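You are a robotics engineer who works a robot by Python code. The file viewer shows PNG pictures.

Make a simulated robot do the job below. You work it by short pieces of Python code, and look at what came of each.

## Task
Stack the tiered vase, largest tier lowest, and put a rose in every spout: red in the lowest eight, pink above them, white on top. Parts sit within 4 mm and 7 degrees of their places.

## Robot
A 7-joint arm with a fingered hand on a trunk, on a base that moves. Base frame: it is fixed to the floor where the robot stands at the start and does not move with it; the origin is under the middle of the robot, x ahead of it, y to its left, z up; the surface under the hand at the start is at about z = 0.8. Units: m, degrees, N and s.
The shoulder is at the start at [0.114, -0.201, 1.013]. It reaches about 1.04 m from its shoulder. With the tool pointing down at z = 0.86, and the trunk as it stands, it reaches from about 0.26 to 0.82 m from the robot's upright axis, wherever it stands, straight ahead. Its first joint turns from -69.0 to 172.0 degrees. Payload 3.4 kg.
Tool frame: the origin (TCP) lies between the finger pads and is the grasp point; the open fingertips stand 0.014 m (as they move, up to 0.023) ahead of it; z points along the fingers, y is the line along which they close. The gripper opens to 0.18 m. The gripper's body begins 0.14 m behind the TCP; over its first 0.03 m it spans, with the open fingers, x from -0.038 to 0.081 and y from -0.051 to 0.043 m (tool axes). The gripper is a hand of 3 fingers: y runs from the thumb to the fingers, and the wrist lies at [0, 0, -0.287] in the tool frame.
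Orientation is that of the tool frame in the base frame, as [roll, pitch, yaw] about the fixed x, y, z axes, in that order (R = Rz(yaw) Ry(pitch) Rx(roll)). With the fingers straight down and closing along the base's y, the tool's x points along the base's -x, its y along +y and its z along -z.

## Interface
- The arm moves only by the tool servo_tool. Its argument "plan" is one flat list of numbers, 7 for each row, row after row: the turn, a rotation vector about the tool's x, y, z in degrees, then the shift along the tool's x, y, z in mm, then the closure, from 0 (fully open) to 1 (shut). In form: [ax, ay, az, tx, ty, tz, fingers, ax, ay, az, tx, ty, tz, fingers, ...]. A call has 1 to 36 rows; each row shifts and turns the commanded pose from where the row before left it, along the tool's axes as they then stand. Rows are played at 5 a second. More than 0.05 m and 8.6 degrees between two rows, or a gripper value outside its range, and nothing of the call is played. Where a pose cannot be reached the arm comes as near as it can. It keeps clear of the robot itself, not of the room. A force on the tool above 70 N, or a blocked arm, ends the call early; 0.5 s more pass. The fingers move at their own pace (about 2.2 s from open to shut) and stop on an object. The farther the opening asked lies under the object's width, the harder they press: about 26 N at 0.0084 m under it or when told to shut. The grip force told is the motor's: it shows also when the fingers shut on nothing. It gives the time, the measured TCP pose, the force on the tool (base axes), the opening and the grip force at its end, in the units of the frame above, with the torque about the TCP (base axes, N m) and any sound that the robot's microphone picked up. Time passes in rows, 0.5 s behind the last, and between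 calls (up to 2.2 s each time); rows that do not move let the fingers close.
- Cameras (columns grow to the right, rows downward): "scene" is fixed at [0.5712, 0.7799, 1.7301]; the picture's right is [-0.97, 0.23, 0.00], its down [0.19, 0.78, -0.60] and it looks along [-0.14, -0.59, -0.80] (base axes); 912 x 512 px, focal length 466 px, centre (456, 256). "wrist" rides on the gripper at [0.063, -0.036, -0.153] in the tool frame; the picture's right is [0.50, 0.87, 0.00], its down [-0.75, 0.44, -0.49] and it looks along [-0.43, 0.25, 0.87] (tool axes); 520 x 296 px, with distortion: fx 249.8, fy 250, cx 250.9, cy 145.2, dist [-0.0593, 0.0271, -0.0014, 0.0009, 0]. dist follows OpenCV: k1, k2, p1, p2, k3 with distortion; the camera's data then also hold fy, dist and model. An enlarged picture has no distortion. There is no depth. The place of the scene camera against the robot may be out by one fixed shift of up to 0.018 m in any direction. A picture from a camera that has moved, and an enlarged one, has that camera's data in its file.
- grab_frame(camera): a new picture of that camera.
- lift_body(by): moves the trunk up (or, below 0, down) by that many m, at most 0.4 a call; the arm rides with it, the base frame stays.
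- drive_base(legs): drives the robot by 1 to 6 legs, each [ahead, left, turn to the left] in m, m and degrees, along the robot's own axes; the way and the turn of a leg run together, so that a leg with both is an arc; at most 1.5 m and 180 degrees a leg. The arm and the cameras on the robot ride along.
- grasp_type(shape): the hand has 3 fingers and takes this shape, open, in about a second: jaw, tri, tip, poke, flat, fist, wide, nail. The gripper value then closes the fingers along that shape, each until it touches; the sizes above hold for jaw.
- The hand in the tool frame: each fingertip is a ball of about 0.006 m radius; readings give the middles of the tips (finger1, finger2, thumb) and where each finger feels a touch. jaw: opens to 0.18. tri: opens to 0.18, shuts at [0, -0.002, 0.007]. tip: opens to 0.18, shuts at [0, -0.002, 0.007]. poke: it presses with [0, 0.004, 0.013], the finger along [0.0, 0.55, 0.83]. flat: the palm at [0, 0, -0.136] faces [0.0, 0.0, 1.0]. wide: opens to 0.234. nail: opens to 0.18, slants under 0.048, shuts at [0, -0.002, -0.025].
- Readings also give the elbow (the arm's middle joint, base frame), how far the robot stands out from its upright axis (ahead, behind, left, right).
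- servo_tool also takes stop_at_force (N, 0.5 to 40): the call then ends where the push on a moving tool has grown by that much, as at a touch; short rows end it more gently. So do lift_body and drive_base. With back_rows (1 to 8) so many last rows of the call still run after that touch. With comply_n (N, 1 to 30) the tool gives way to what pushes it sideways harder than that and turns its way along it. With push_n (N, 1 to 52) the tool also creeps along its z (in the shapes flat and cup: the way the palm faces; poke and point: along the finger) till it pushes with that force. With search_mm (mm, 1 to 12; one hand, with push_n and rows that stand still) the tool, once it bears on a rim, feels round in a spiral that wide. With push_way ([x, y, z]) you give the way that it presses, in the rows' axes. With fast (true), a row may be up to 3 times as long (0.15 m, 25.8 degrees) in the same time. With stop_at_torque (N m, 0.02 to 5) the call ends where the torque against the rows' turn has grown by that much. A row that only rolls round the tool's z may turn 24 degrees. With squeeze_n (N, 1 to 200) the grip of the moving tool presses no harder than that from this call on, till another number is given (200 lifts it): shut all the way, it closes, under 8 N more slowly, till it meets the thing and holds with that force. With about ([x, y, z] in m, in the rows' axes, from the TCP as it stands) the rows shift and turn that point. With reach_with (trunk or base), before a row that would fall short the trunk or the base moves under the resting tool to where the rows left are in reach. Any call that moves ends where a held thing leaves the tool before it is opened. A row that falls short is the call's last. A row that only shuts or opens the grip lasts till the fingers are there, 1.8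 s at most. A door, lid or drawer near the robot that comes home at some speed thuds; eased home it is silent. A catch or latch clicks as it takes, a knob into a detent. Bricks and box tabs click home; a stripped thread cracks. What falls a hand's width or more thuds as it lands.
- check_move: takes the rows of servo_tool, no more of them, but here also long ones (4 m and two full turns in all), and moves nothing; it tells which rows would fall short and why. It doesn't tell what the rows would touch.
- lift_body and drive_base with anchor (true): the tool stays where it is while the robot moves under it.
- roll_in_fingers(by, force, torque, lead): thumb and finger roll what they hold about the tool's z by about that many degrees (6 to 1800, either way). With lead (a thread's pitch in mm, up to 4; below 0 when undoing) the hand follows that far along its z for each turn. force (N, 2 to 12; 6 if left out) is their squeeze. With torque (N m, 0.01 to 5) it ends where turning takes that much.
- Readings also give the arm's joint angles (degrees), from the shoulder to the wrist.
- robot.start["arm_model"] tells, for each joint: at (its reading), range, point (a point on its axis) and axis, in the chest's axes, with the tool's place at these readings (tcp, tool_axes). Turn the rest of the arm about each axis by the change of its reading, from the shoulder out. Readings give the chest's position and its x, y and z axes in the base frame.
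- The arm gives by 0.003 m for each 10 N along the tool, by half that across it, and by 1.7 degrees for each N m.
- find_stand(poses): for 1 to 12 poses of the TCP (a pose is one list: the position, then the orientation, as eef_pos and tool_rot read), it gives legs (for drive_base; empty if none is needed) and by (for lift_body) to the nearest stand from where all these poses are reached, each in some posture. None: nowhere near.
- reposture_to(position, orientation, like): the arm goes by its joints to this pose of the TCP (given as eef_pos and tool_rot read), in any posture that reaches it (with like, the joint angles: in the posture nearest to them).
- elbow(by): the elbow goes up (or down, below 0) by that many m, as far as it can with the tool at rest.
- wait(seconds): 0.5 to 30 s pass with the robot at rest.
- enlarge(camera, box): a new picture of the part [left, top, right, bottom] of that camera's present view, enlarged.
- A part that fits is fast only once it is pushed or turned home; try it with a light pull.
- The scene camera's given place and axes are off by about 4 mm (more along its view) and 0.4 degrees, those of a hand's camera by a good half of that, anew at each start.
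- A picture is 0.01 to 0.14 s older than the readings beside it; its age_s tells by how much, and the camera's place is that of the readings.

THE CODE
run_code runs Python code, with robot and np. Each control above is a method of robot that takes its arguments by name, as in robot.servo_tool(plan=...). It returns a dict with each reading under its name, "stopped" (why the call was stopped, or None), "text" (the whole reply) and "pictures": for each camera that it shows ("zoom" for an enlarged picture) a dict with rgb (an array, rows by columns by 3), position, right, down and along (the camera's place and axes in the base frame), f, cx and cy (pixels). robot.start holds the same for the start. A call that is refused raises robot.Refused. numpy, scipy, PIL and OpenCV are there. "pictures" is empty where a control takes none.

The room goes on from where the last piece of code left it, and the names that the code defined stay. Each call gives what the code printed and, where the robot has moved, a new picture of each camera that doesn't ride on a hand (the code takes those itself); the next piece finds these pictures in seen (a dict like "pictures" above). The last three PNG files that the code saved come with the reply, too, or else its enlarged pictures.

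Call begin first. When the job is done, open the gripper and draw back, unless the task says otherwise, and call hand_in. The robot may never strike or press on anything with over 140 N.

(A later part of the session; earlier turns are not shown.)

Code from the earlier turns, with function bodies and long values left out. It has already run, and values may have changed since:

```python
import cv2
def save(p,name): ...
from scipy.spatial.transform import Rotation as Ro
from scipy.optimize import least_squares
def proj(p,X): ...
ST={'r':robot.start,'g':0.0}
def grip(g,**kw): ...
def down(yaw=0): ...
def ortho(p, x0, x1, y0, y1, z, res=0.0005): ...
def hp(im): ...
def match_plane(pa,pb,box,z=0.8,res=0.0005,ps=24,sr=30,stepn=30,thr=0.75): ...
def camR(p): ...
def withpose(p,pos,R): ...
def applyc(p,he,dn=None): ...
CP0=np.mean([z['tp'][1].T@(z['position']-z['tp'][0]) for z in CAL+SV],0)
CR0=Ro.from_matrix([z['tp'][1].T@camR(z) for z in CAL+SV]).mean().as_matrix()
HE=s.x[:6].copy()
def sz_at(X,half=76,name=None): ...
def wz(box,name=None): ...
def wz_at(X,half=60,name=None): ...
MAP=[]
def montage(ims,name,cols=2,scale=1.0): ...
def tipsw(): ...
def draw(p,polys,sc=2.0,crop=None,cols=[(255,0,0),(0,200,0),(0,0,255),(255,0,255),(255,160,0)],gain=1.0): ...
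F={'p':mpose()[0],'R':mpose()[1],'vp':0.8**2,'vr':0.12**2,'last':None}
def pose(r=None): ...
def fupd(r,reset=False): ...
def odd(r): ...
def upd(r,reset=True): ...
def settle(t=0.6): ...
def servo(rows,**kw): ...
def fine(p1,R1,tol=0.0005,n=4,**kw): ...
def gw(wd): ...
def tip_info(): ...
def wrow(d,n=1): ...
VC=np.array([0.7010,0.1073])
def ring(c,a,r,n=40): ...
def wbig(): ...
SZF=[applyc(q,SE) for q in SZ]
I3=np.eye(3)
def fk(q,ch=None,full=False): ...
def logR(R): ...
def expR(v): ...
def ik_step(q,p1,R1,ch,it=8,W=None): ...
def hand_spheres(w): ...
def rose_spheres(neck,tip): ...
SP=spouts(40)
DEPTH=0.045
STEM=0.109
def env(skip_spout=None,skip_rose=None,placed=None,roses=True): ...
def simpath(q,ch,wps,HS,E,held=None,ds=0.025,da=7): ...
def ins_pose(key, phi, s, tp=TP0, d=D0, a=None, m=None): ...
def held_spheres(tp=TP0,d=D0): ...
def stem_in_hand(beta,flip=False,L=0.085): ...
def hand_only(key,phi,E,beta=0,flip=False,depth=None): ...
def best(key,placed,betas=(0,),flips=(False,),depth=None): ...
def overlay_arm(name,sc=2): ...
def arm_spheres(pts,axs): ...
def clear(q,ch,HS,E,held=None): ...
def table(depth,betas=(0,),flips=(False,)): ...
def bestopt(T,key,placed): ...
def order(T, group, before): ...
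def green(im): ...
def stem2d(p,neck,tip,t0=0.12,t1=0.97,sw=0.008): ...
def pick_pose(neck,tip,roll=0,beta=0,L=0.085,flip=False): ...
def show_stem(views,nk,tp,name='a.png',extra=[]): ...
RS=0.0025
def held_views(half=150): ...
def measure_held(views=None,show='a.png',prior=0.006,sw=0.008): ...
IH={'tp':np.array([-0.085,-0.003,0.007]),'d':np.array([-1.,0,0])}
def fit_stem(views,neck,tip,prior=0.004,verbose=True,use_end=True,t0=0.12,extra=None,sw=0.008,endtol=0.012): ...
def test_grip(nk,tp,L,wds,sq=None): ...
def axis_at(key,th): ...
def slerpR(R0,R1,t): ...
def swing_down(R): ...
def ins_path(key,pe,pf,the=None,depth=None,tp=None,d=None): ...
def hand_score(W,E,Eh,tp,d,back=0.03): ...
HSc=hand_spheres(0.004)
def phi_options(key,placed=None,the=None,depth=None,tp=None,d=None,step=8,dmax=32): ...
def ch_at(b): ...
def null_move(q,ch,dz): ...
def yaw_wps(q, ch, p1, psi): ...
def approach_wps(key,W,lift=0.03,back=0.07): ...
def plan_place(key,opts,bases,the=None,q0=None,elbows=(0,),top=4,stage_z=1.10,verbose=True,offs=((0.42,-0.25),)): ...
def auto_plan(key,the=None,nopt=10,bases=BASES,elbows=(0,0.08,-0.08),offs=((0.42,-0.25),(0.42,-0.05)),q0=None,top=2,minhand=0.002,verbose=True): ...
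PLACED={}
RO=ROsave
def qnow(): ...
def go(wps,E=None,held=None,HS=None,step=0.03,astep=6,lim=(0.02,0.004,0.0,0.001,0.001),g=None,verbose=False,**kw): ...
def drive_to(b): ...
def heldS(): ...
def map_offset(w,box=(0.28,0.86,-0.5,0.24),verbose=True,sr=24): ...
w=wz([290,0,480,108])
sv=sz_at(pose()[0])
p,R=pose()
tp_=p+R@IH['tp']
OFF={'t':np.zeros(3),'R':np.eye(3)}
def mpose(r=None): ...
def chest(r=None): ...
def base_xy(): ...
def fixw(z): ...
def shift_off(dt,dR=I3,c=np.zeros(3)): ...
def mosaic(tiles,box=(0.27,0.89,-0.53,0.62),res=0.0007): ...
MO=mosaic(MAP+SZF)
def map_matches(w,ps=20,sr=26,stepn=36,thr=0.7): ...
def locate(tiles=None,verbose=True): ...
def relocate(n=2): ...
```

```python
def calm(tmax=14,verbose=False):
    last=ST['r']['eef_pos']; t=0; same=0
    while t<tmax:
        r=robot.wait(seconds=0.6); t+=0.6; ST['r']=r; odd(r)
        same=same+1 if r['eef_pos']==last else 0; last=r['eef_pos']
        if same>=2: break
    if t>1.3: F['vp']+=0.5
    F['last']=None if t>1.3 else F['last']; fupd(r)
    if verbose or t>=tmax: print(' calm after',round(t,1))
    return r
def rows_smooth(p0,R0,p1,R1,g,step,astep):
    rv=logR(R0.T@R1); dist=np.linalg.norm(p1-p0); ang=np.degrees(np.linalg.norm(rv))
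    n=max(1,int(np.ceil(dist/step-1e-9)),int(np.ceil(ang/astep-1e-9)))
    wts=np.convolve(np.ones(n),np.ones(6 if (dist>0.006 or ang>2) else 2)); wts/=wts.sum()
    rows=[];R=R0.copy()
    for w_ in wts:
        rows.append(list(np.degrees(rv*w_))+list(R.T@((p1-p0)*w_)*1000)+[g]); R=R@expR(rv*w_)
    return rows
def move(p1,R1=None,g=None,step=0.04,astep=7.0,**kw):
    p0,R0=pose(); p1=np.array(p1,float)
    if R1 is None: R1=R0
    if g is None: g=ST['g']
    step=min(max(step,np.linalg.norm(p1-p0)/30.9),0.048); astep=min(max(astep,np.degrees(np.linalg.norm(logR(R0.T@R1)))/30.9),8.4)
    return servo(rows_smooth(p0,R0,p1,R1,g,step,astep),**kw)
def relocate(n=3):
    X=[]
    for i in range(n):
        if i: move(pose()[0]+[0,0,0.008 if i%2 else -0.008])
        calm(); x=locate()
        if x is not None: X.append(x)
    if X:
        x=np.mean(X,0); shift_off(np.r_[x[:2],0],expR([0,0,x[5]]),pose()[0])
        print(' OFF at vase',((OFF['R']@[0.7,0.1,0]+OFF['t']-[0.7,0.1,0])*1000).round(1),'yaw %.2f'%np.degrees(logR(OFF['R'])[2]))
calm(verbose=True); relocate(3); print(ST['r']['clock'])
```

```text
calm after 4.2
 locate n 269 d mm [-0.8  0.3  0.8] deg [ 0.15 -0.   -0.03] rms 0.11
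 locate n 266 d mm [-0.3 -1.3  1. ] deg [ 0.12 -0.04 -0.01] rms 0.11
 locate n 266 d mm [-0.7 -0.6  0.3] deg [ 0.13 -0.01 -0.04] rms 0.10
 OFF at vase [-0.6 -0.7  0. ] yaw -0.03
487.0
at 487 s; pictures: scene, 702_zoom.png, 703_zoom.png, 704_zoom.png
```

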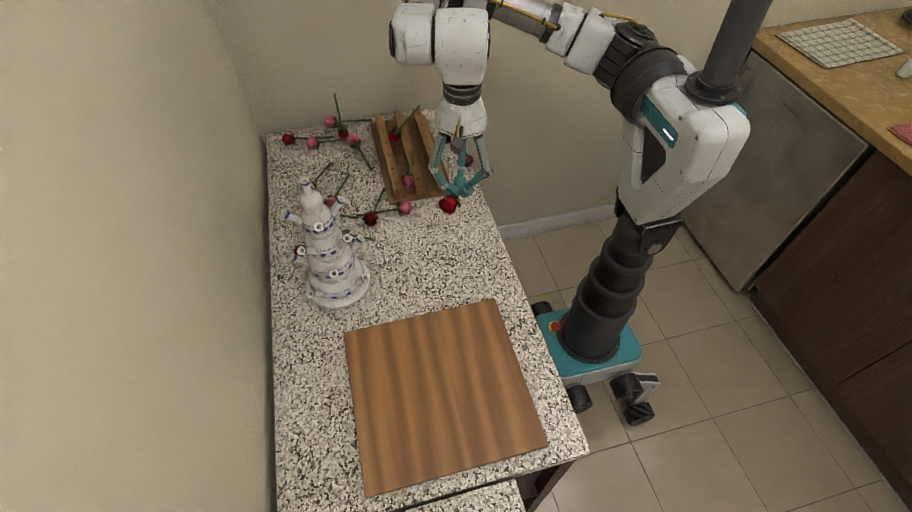

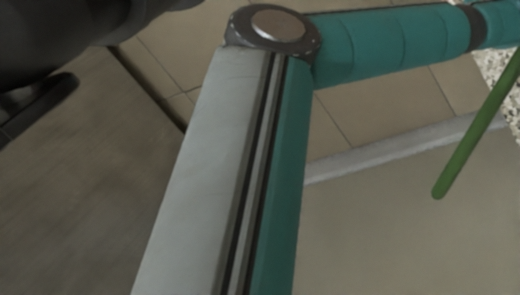

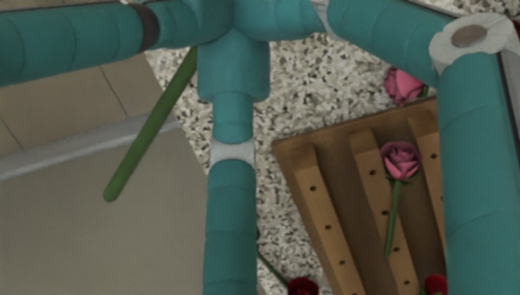

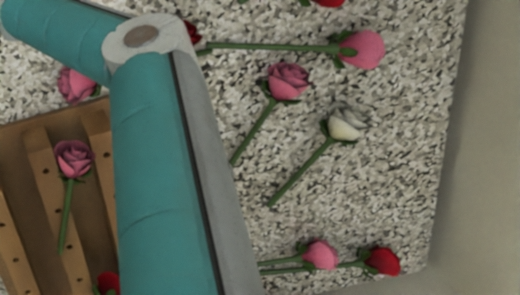

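```python
shift_off(-OFF['t']); OFF.update(t=np.zeros(3),R=np.eye(3)); fupd(ST['r'],True)
PL=plan_place((2,0),[(-56,-56),(-56,-68),(-60,-64)],[None],the=31,offs=((0.42,-0.05),))[0]
key=PL['key']; E=env(key)
go(PL['Y']+PL['A'][:1],E,heldS(),verbose=True); calm(); 
go(PL['A'][1:],E,heldS(),step=0.015,verbose=True); calm(verbose=True)
def ins_views(key,name='a.png',half=45):
    p,R=pose(); tp_=p+R@IH['tp']; d=R@IH['d']; m,a=SP[key]; c=(tp_+m)/2
    V=[wz_at(c,half),sz_at(c)]
    ex=[ring(m,a,0.0093),ring(m-a*0.003,a,0.0035)]
    pol=[np.array([tp_-d*STEM,tp_]),ring(tp_,d,RS)]+ex
    u,v=proj(V[1],c)[0]; u=int(np.clip(u,130,912-130)); v=int(np.clip(v,74,512-74))
    montage([draw(V[0],pol,2),draw(V[1],pol,4,crop=(u-130,v-74,u+130,v+74))],name,cols=1)
    return V
V=ins_views(key,half=90); overlay_arm('b.png',1.3)
```

```text
(2, 0) sc 9 phi -56 -56 base [0.   0.21] el 0 of (0.42, -0.05) c [ 97.  25. 140.   5.   7.] ins [ 98.  25. 140.   5.] jm 19 q [  69.   35.  -69.   41.  -37.   64. -146.]
(2, 0) sc 7 phi -60 -64 base [0.   0.21] el 0 of (0.42, -0.05) c [ 78.  19. 133.   4.   8.] ins [ 78.  19. 133.   4.] jm 3 q [  75.   20.  -92.    8.  -10.   84. -159.]
  q [110.2  34.5 -86.4 107.3 -72.4  98.6 -55.9] pred [110.  35. -87. 107. -72.  98. -57.] c [272. 396. 286. 200. 191.]
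  q [  67.8   48.1  -62.3   53.5  -36.1   65.4 -148.5] pred [  69.   47.  -63.   51.  -35.   67. -150.] c [ 97.  91. 228.  12.  10.]
  q [  68.4   38.4  -63.6   48.3  -38.4   60.5 -148.8] pred [  69.   37.  -65.   45.  -37.   62. -150.] c [ 94.  48. 200.  26.   7.]
 calm after 2.4
fk err [-3.6536  2.9047  4.2539]
at 504 s; pictures: scene, a.png, b.png
```

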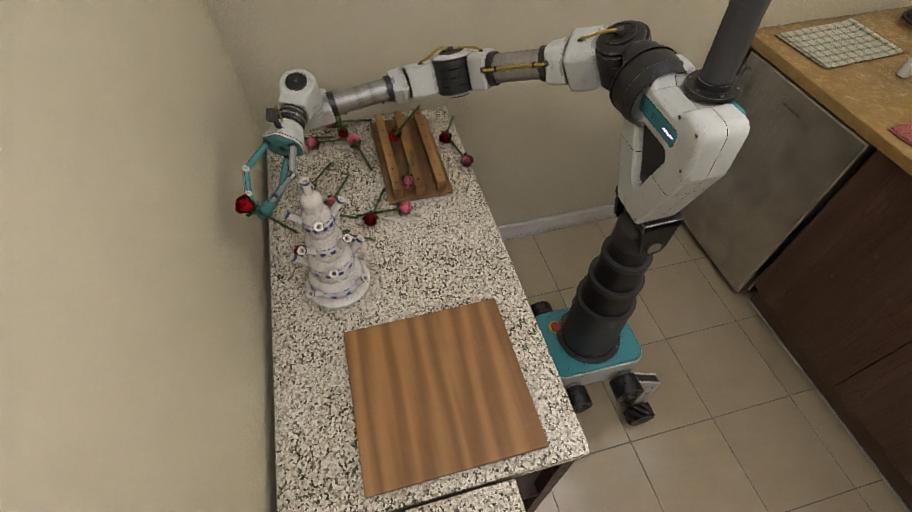

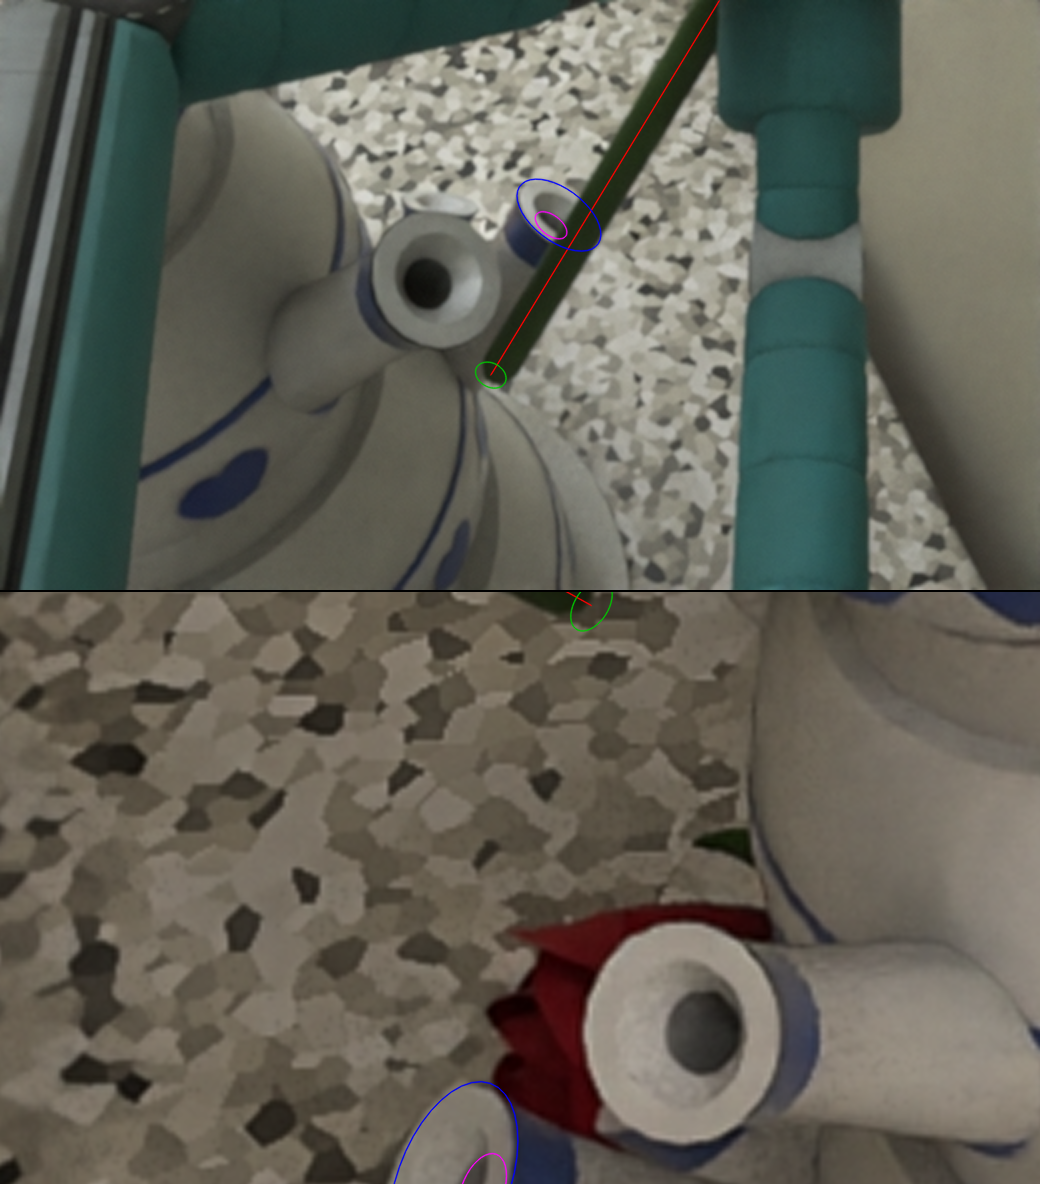

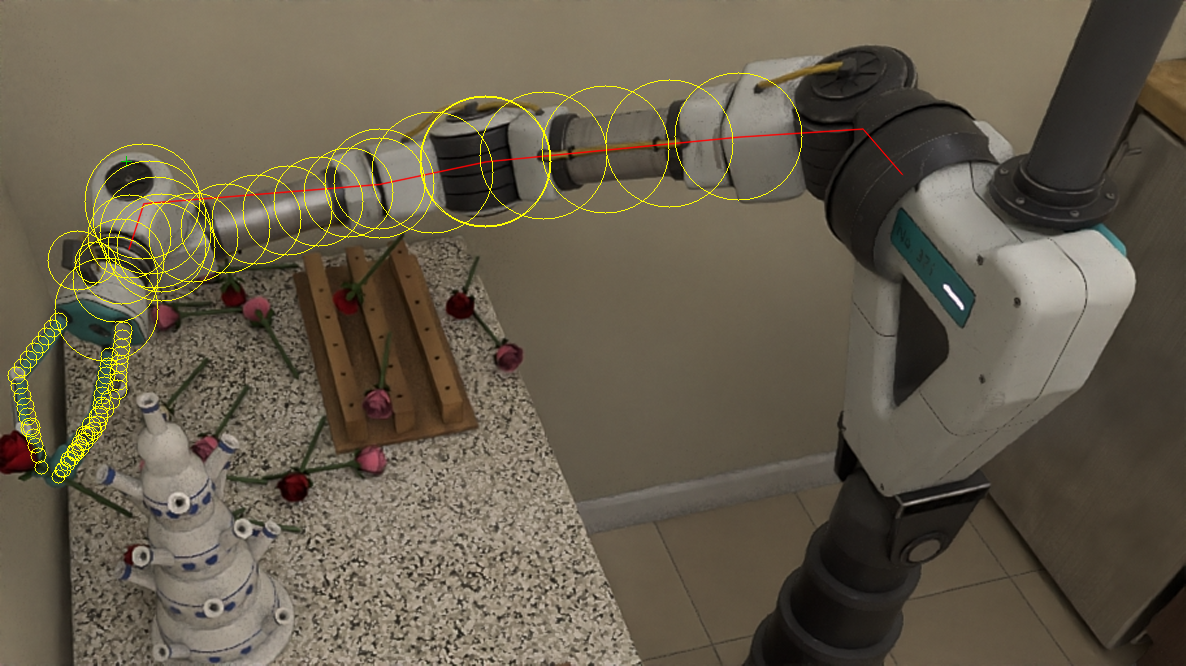

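```python
go(PL['W'][:1],E,heldS(),step=0.006,verbose=True); calm(); print(fine(*PL['W'][0])); r=calm(); print(r['mean force'])
V=ins_views(key)
```

```text
q [  69.1   31.7  -64.4   42.   -38.9   59.3 -150.7] pred [  70.   30.  -65.   39.  -38.   61. -152.] c [106.  27. 181.  14.  13.]
(array([ 0.1299, -0.2755, -0.3125]), array([-0.0688,  0.0455,  0.0892]))
[-0.25, -0.12, -0.09]
at 514 s; pictures: scene, a.png
```

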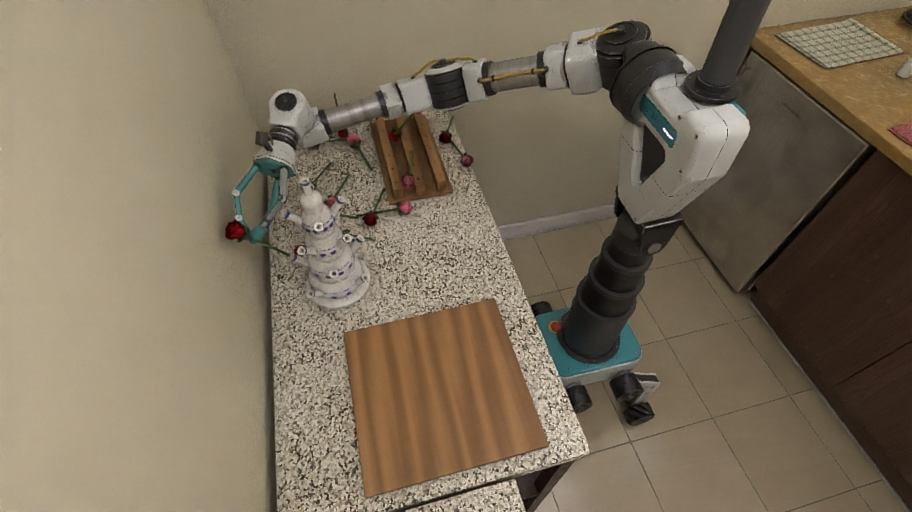

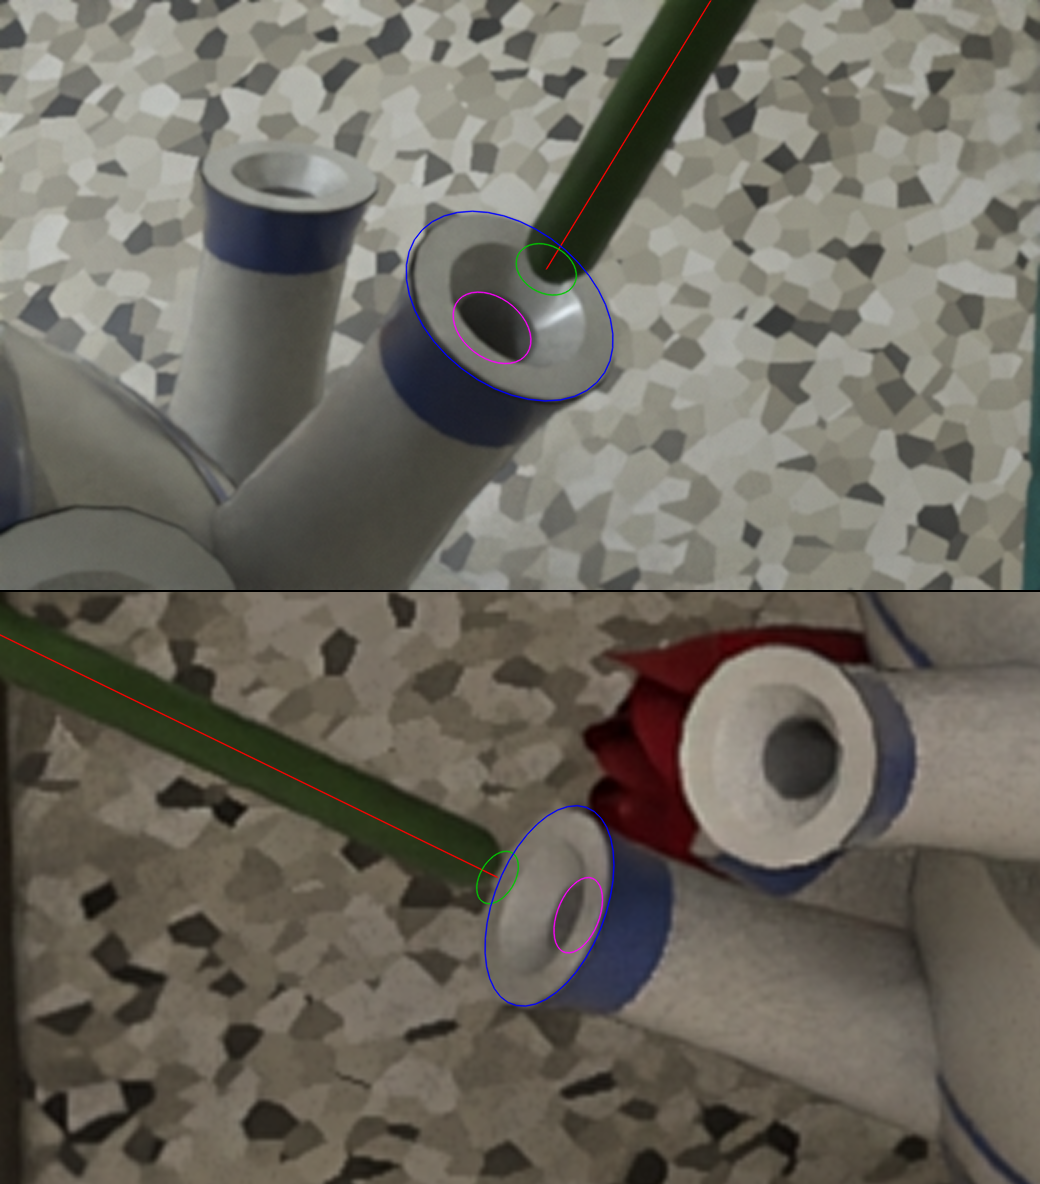

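```python
def ins_at(key,s_,pe,pf,the,depth=None):
    depth=depth or DEPTH
    t=np.clip(-s_/depth,0,1); th=None if the is None else the+(40-the)*np.clip((-0.004-s_)/0.016,0,1)
    return ins_pose(key,pe+(pf-pe)*t,s_,IH['tp'],IH['d'],a=axis_at(key,th))
def force(t=1.0):
    r=robot.wait(seconds=t); ST['r']=r; odd(r); fupd(r); return np.array(r['mean force'])
F0=force(2); a=SP[key][1]; print(F0)
for s_ in (-0.004,-0.012,-0.020,-0.028):
    p1,R1=ins_at(key,s_,PL['pe'],PL['pf'],31)
    r=move(p1,R1,step=0.002,astep=1.0,stop_at_force=2.5); f=force()-F0
    print(s_,'F',f.round(2),'axial %.2f'%(f@a),'tip depth %.1f'%(-1000*((pose()[0]+pose()[1]@IH['tp']-SP[key][0])@a)),ST['r']['moment'])
    if r['stopped'] or np.linalg.norm(f)>1.5: break
V=ins_views(key,half=80); tip_info()
```

```text
[-0.21  0.26  0.02]
-0.004 F [ 0.2  -0.46  0.  ] axial 0.09 tip depth 3.2 [0.02, 0.0, 0.02]
-0.012 F [ 0.26 -0.17 -0.33] axial -0.10 tip depth 12.4 [-0.02, 0.03, 0.02]
-0.02 F [ 0.27 -0.18 -0.31] axial -0.08 tip depth 19.9 [-0.01, 0.04, -0.03]
-0.028 F [ 0.18 -0.34 -0.02] axial 0.07 tip depth 27.6 [-0.05, 0.0, 0.01]
 tips [[3.7, 4.2, 5.3], [-4.1, 4.0, 5.7], [0.4, -3.3, 3.4]] touch [None, None, [-0.0002, -0.0041, 0.0105]] w 0.0094 gf 16.0
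at 529 s; pictures: scene, a.png
```

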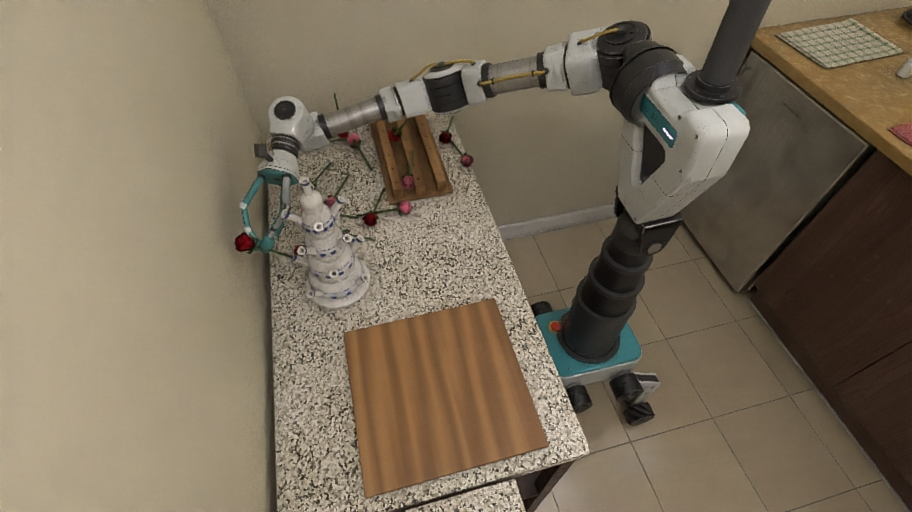

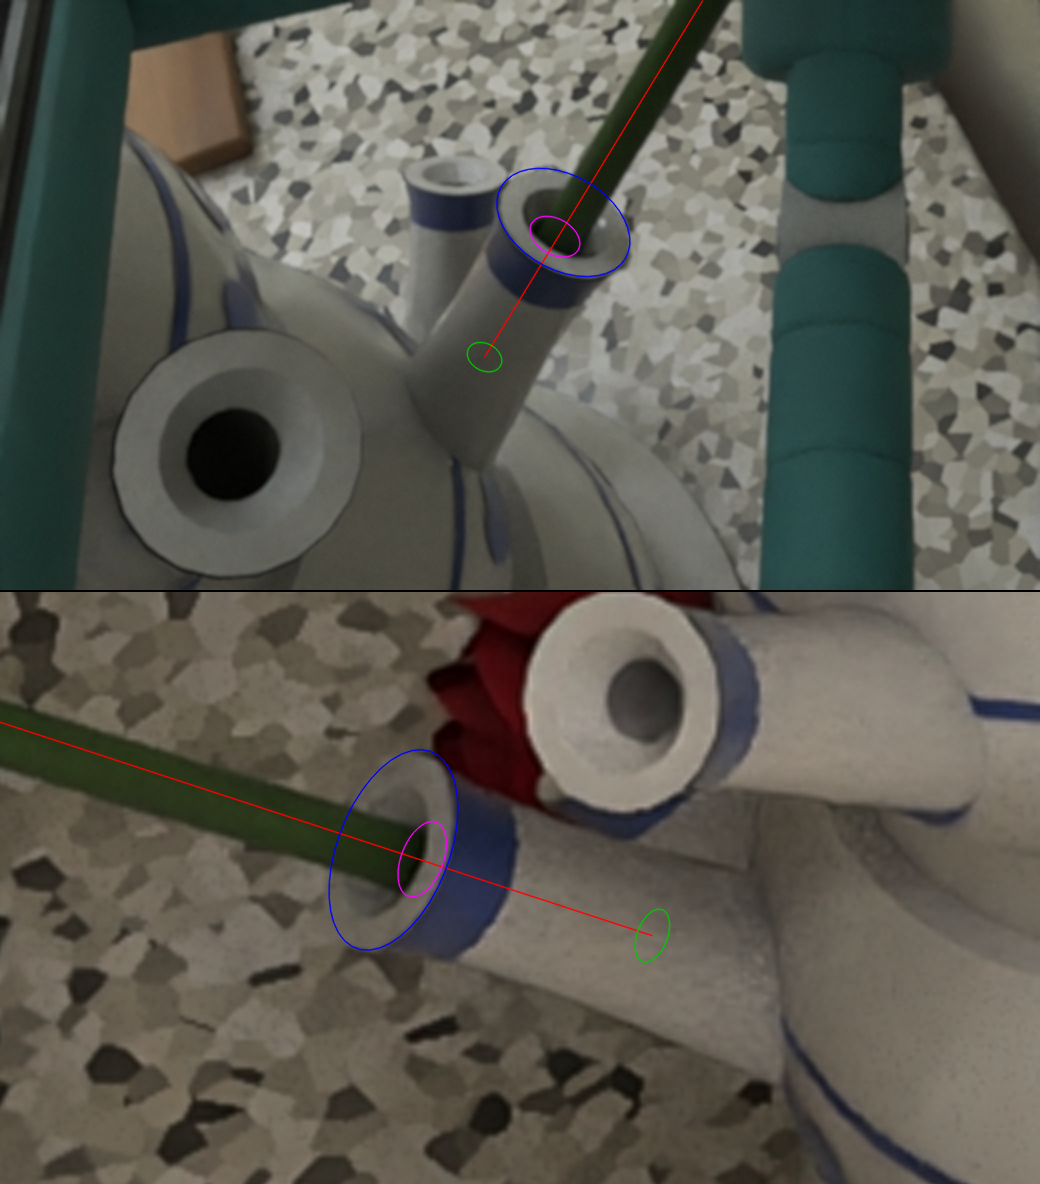

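```python
def now_clear(key=None,HS=None):
    p0,R0=pose(); q,_=ik_step(qnow(),p0,R0,chest()); return (np.array(clear(q,chest(),HSc if HS is None else HS,env(key)))[:4]*1000).round(0)
def depth_now(key): return -((pose()[0]+pose()[1]@IH['tp']-SP[key][0])@SP[key][1])
for s_ in (-0.032,-0.036,-0.040,-0.044):
    p1,R1=ins_at(key,s_,PL['pe'],PL['pf'],31)
    r=move(p1,R1,step=0.001,astep=1.0,stop_at_force=2.0); f=force()-F0
    print(s_,'F',f.round(2),'axial %.2f'%(f@a),'tip depth %.1f'%(1000*depth_now(key)),now_clear(key))
    if r['stopped'] or np.linalg.norm(f)>1.2: break
V=ins_views(key,half=80); tip_info(); wz([90,60,350,250],'b.png')
```

```text
-0.032 F [ 0.35 -0.12 -0.08] axial 0.15 tip depth 31.9 [102.  31. 150.  20.]
  >> stopped in row 5: the force on the tool changed by as much as was asked; the commanded pose now lies on the row's line, as far along as the tool got
-0.036 F [ 0.52 -0.23  0.04] axial 0.34 tip depth 32.3 [104.  32. 150.  18.]
 tips [[3.7, 4.2, 5.3], [-2.0, 4.0, 5.5], [0.4, -3.3, 3.4]] touch [None, None, [0.0009, -0.0044, 0.0101]] w 0.0094 gf 16.4
at 535 s; pictures: scene, a.png, b.png
```

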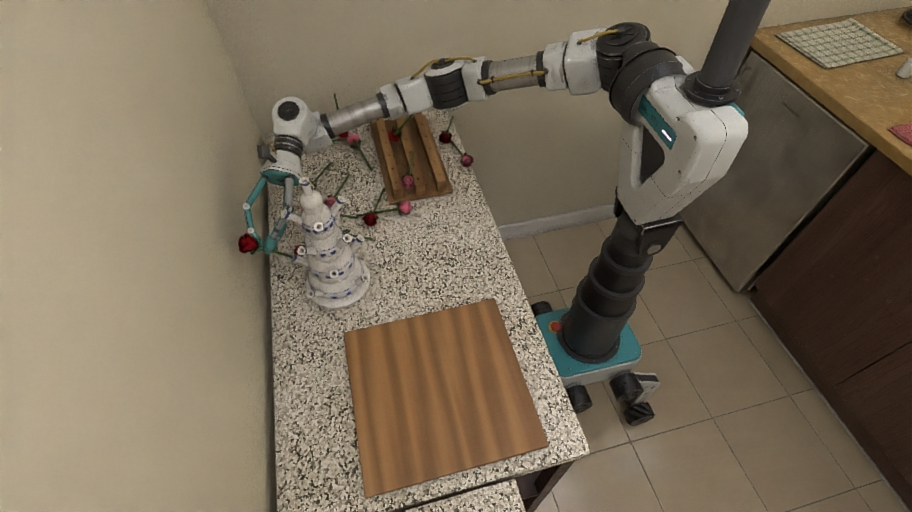

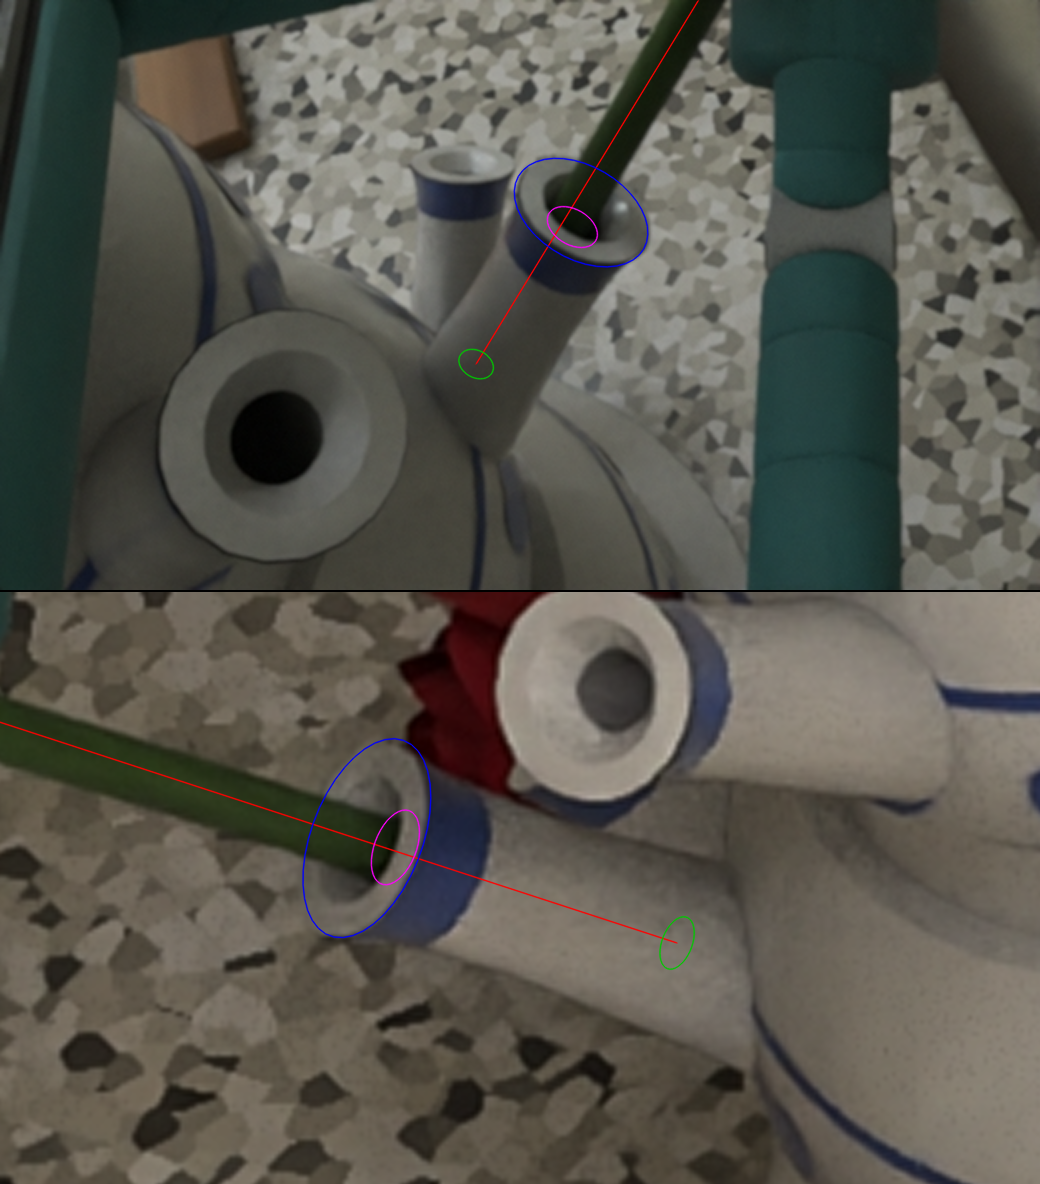

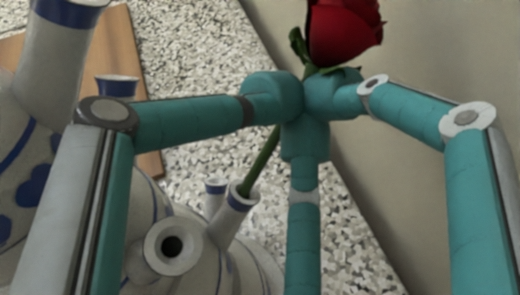

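```python
for i in range(4):
    servo(wrow(-a*1.0)); f=force(1.5)-F0
    print(i,'F',f.round(2),'axial %.2f'%(f@a),'lateral %.2f'%np.linalg.norm(f-a*(f@a)),'tip depth %.1f'%(1000*depth_now(key))); 
    if np.linalg.norm(f)>2.5: break
tip_info(); w2=wz([160,60,360,174]); save(draw(w2,[],2),'a.png')
```

```text
0 F [ 2.3  -0.07  2.47] axial 3.35 lateral 0.39 tip depth 32.6
 tips [[3.7, 4.2, 5.3], [-2.0, 4.0, 5.5], [0.4, -3.3, 3.4]] touch [None, None, [0.0006, -0.0038, 0.0097]] w 0.0094 gf 16.4
at 537 s; pictures: scene, a.png
```

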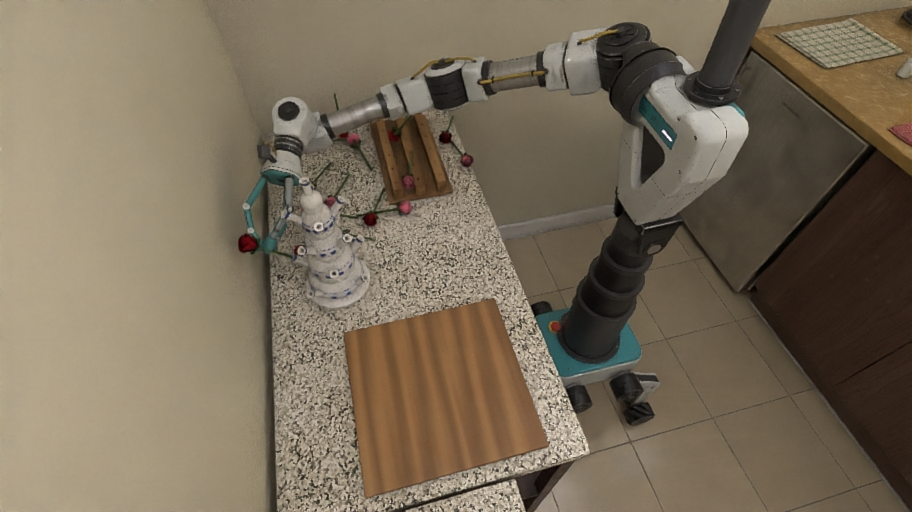

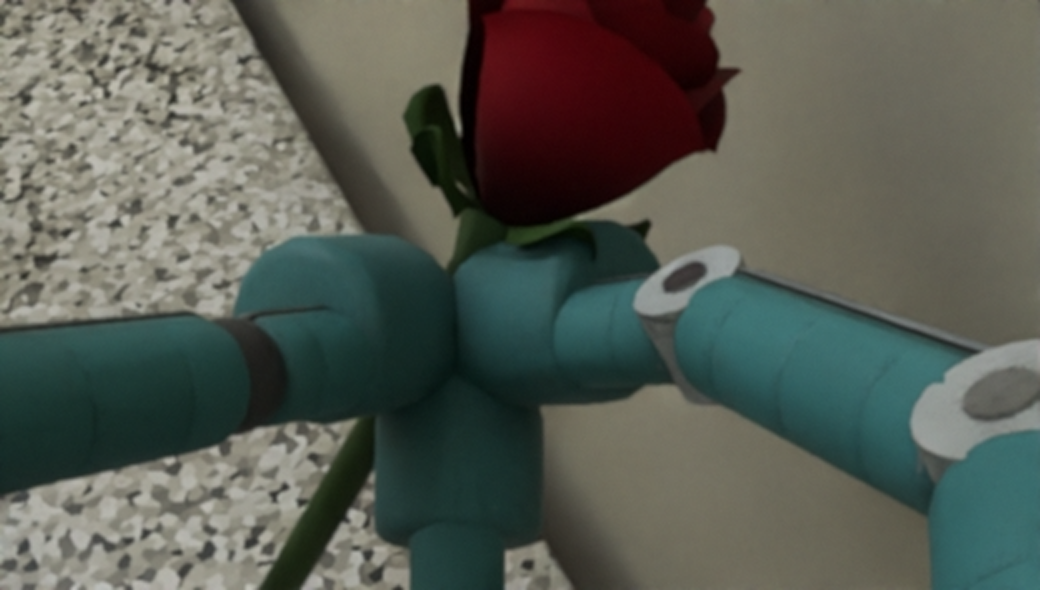

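```python
DEPTH=0.032
def release(key,back=0.05,verbose=True):
    a=SP[key][1]; E=env(key)
    grip(gw(0.020)); settle(0.5); p,R=pose()
    go([(p-R[:,2]*0.02+R[:,1]*0.002,R)],E,HS=hand_spheres(0.02),step=0.004,lim=(0.015,0.002,0,-0.002,0))
    PLACED[key]=1
    go([(p-R[:,2]*back+a*0.005,R)],env(),HS=hand_spheres(0.02),step=0.008,lim=(0.015,0.002,0,-0.002,0)); calm()
def check_placed(key,name='a.png'):
    m,a=SP[key]; tp_=m-a*DEPTH; nk_=tp_+a*STEM; c=m+a*0.05
    V=[wz_at(c,110),sz_at(c)]
    def ex(n_,t_): return np.r_[(t_-tp_)/0.0007]
    # the neck gives the depth, so fit the line only
    n2,t2=fit_stem_line(V,m,a)
    show_stem(V,nk_,tp_,name,extra=[ring(m,a,0.0093)]); return V
def fit_stem_line(V,m,a):
    ob=[(p,stem2d(p,m+a*0.072,m+a*0.004,t0=0.05,t1=1.0)) for p in V]; ob=[(p,o) for p,o in ob if o]
    u1=np.cross(a,[0.1,0.2,1]);u1/=np.linalg.norm(u1);u2=np.cross(a,u1)
    def f(x):
        b=m+u1*x[0]+u2*x[1]; d=a+u1*x[2]+u2*x[3]; out=[x[:2]/0.001,x[2:]/0.08]
        for p,o in ob:
            A_,B_=proj(p,[b,b+d*0.07]); e=(B_-A_)/np.linalg.norm(B_-A_); k=p['f']/((b-p['position'])@p['along'])
            out.append((o['pts']-A_)@[-e[1],e[0]]/k/0.0005*(3/len(o['pts']))**0.5)
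        return np.concatenate(out)
    x=least_squares(f,np.zeros(4),x_scale=[1e-3,1e-3,1e-2,1e-2]).x; d=a+u1*x[2]+u2*x[3]; d/=np.linalg.norm(d)
    print(' placed: views',len(ob),'off axis %.1f deg'%np.degrees(np.arccos(d@a)),'tilt %.1f'%np.degrees(np.arccos(d[2])))
    return m+d*0.077,m-d*0.032
servo(wrow(a*0.7)); release(key); V=check_placed(key)
```

```text
placed: views 2 off axis 4.3 deg tilt 42.9
at 546 s; pictures: scene, a.png
```

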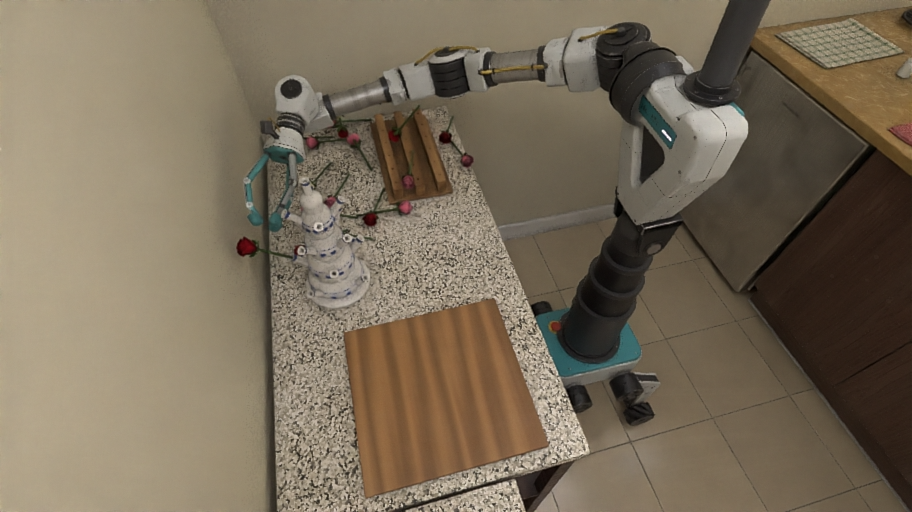

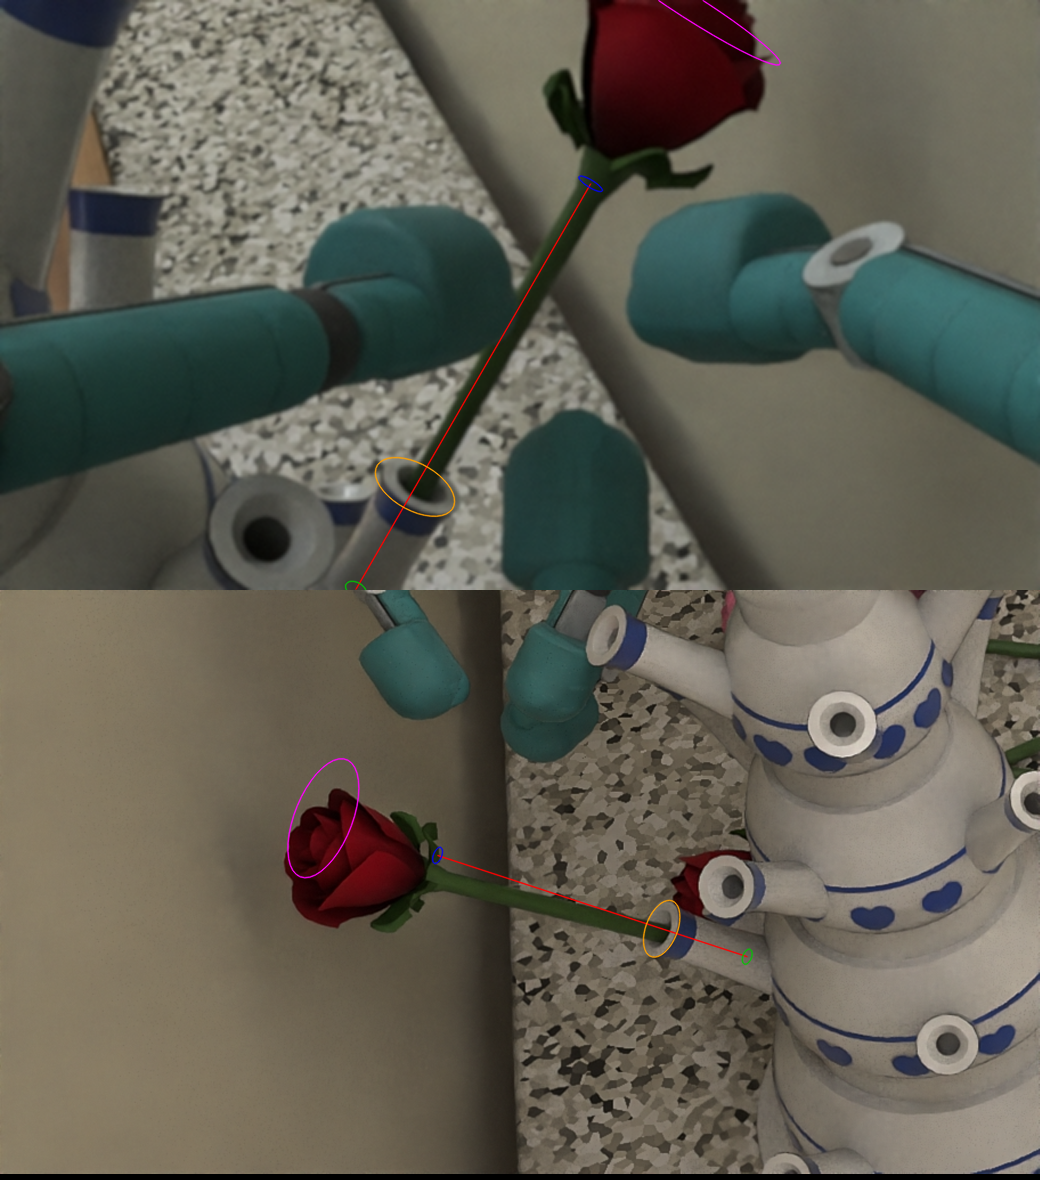

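```python
def placed_spheres(k,depth=None):
    m,a=SP[k]; a2=a if k==(5,0) else axis_at(k,43.5); b=m-a*0.017; tip=b-a2*0.015
    S=rose_spheres(tip+a2*STEM,tip); S[-2:,3]+=0.002; return S
def retreat(stage=None,verbose=False):
    p,R=pose(); h=-R[:,2]; b=base_xy(); E=env(); HS=hand_spheres(0.02); q,_=ik_step(qnow(),p,R,chest()); best_=None
    out=np.r_[p[:2]-VC,0]; out/=np.linalg.norm(out)+1e-9
    for back in (0.04,0.09):
      for up in (0,0.04):
       for o in (0,0.03):
        for S in ([stage] if stage is not None else [[0.42,b[1]-0.25,1.10],[0.42,b[1]-0.05,1.10],[0.45,b[1]-0.15,1.2]]):
          for dpsi in (0,-40,40):
            W=[(p+h*back+[0,0,up]+out*o,R),(np.array(S,float),down(swing_down(R)+dpsi))]
            r=simpath(q,chest(),W,HS,E,None,ds=0.03,da=8)
            if r['ok']:
                c=r['c']; sc=min(c[0]-0.015,c[1],c[2],c[3],r['jm']*0.003)+0.1*min(r['C'][3:,3].min(),0.05)+0.0001*min(r['jm'],25)-0.00001*abs(dpsi)
                if best_ is None or sc>best_[0]: best_=(sc,W,c,r['jm'])
    print(' retreat c',(best_[2]*1000).round(0),'jm %.0f'%best_[3])
    go(best_[1],E,HS=HS,verbose=verbose)
LG=0.092
def plan_pick(name,bases=(None,),rolls=(0,-10,10,-20,20,-30,30,-40,40),betas=(0,),elbows=(0,),flips=(False,),top=3,L=None,verbose=True):
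    nk,tp=RO[name]; E=env(skip_rose=name); HS=hand_spheres(0.022); q0=qnow(); ch0=chest(); b0=base_xy(); res=[]; p0,R0=fk(q0,ch0)
    for fl in flips:
     for roll in rolls:
      for be in betas:
        pg,Rg=pick_pose(nk,tp,roll,be,L or LG,fl); h=-Rg[:,2]; psi=swing_down(Rg)
        for Y in yaw_wps(q0,ch0,p0,psi):
            r0=simpath(q0,ch0,Y,HS,E,None,ds=0.04,da=12)
            if not r0['ok']: continue
            for b in bases:
                b=b0 if b is None else np.array(b); ch=ch_at(b)
                for el in elbows:
                    q=null_move(r0['q'],ch,el) if el else r0['q']
                    A_=[(pg+h*0.07+[0,0,0.06],Rg),(pg+h*0.05,Rg)]
                    r=simpath(q,ch,A_+[(pg,Rg)],HS,E,None)
                    if not r['ok']: continue
                    c=r['c']; jm=min(r['jm'],r0['jm']+5)
                    sc=min(c[0]-0.03,c[1]-0.003,c[2]+0.012,c[3]+0.003,r0['c'].min()-0.01,jm*0.002,0.016)+0.05*min(c[0],0.08)+0.0001*min(jm,20)-0.01*np.linalg.norm(b-b0)-0.00005*abs(roll)-0.0002*abs(be)-0.005*abs(el)
                    res.append(dict(sc=sc,roll=roll,beta=be,b=b,el=el,Y=Y,A=A_,c=c,jm=jm,q=r['q'],name=name,flip=fl,L=L or LG))
    res.sort(key=lambda r:-r['sc'])
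    if verbose:
        for r in res[:top]: print(name,'sc %.0f'%(r['sc']*1000),'roll',r['roll'],'beta',r['beta'],'flip',r['flip'],'base',r['b'].round(2),'el',r['el'],'c',(r['c'][:4]*1000).round(0),'jm %.0f'%r['jm'],'q',r['q'].round(0))
        if not res: print(name,'no plan')
    return res
retreat(verbose=True)
RO['Ph']=(RO['Ph'][0],RO['Ph'][0]+STEM*np.array([0.218,-0.966,-0.14])); RO['Pe']=(RO['Pe'][0],RO['Pe'][0]+STEM*np.array([-0.993,-0.0,-0.11]))
for n_ in RO:
    if n_!='Rd': plan_pick(n_,bases=(None,(0,0.1),(0,0.0)),elbows=(0,0.08),top=1)
```

```text
retreat c [ 118.   42.  187.   36. 1000.] jm 10
  q [  79.    39.1  -70.3   32.7  -36.8   77.1 -143.2] pred [  80.   37.  -72.   28.  -35.   79. -145.] c [ 118.   42.  184.   32. 1000.]
  q [109.4  63.6 -85.3 112.1 -75.6 105.4 -34. ] pred [111.  64. -87. 111. -75. 105. -35.] c [ 127.   69.  245.   54. 1000.]
Pa sc 15 roll -20 beta 0 flip False base [0.   0.21] el 0 c [124. 266.  -1.   7.] jm 15 q [  86.   61. -104.   78.  -67.   69.  107.]
Rb sc 5 roll 20 beta 0 flip False base [0.   0.21] el 0 c [127. 167.   4.  -2.] jm 9 q [  78.   45.  -89.   51.  -76.   91. -155.]
Pb sc 2 roll -10 beta 0 flip False base [0.   0.21] el 0.08 c [49. 72.  6. -4.] jm 15 q [  97.   29. -127.   48.  -76.   67.  -56.]
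Pc sc 21 roll 0 beta 0 flip False base [0.   0.21] el 0 c [137. 149.   5.  40.] jm 9 q [  80.   46.  -87.   48.  -86.   77. -154.]
W sc 20 roll -10 beta 0 flip False base [0.   0.21] el 0 c [117. 112.   5.  39.] jm 9 q [  79.   47.  -85.   40.  -87.   66. -158.]
Pd sc 21 roll 0 beta 0 flip False base [0.   0.21] el 0 c [ 80. 115.   4.  33.] jm 11 q [  86.   62. -100.   56.  -89.   74.  -20.]
Pe sc 18 roll -20 beta 0 flip False base [0.   0.21] el 0.08 c [ 97. 103.   2.  14.] jm 15 q [  92.   44. -126.   31.  -78.   61.  -98.]
Rc sc 4 roll -30 beta 0 flip False base [0.  0.1] el 0.08 c [40. 49. -2.  2.] jm 5 q [  84.   22. -125.    7.  -82.   65.  -95.]
Pf sc -11 roll -30 beta 0 flip False base [0.   0.21] el 0.08 c [ 62.  18.   0. -17.] jm 14 q [  97.   53. -131.   44.  -92.   57.  -88.]
Re sc -245 roll 40 beta 0 flip False base [0. 0.] el 0 c [-201. -114.   10.   22.] jm 0 q [  91.   55. -142.   52.  -10.   99.  -82.]
Pg sc 18 roll 0 beta 0 flip False base [0.   0.21] el 0 c [102. 277.   1.  70.] jm 9 q [  84.   76.  -92.   97.  -90.   77. -143.]
Rf sc 6 roll 10 beta 0 flip False base [0.   0.21] el 0 c [ 81. 121.   3.  -2.] jm 12 q [ 82.  44. -93.  66. -90.  66. -49.]
Rg sc -8 roll 10 beta 0 flip False base [0.   0.21] el 0 c [ 67.  66.   2. -15.] jm 11 q [  81.   24.  -88.   27.  -81.   78. -115.]
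Ph sc -2 roll 40 beta 0 flip False base [0.  0.1] el 0.08 c [ 34. 229.  -7.  19.] jm 0 q [  94.   60. -124.   90.  -72.   95. -171.]
Rh sc -6 roll -20 beta 0 flip False base [0.   0.21] el 0 c [23. 87.  5. 19.] jm 0 q [ 100.  120. -116.  105.  -90.   51. -172.]
at 553 s; pictures: scene
```

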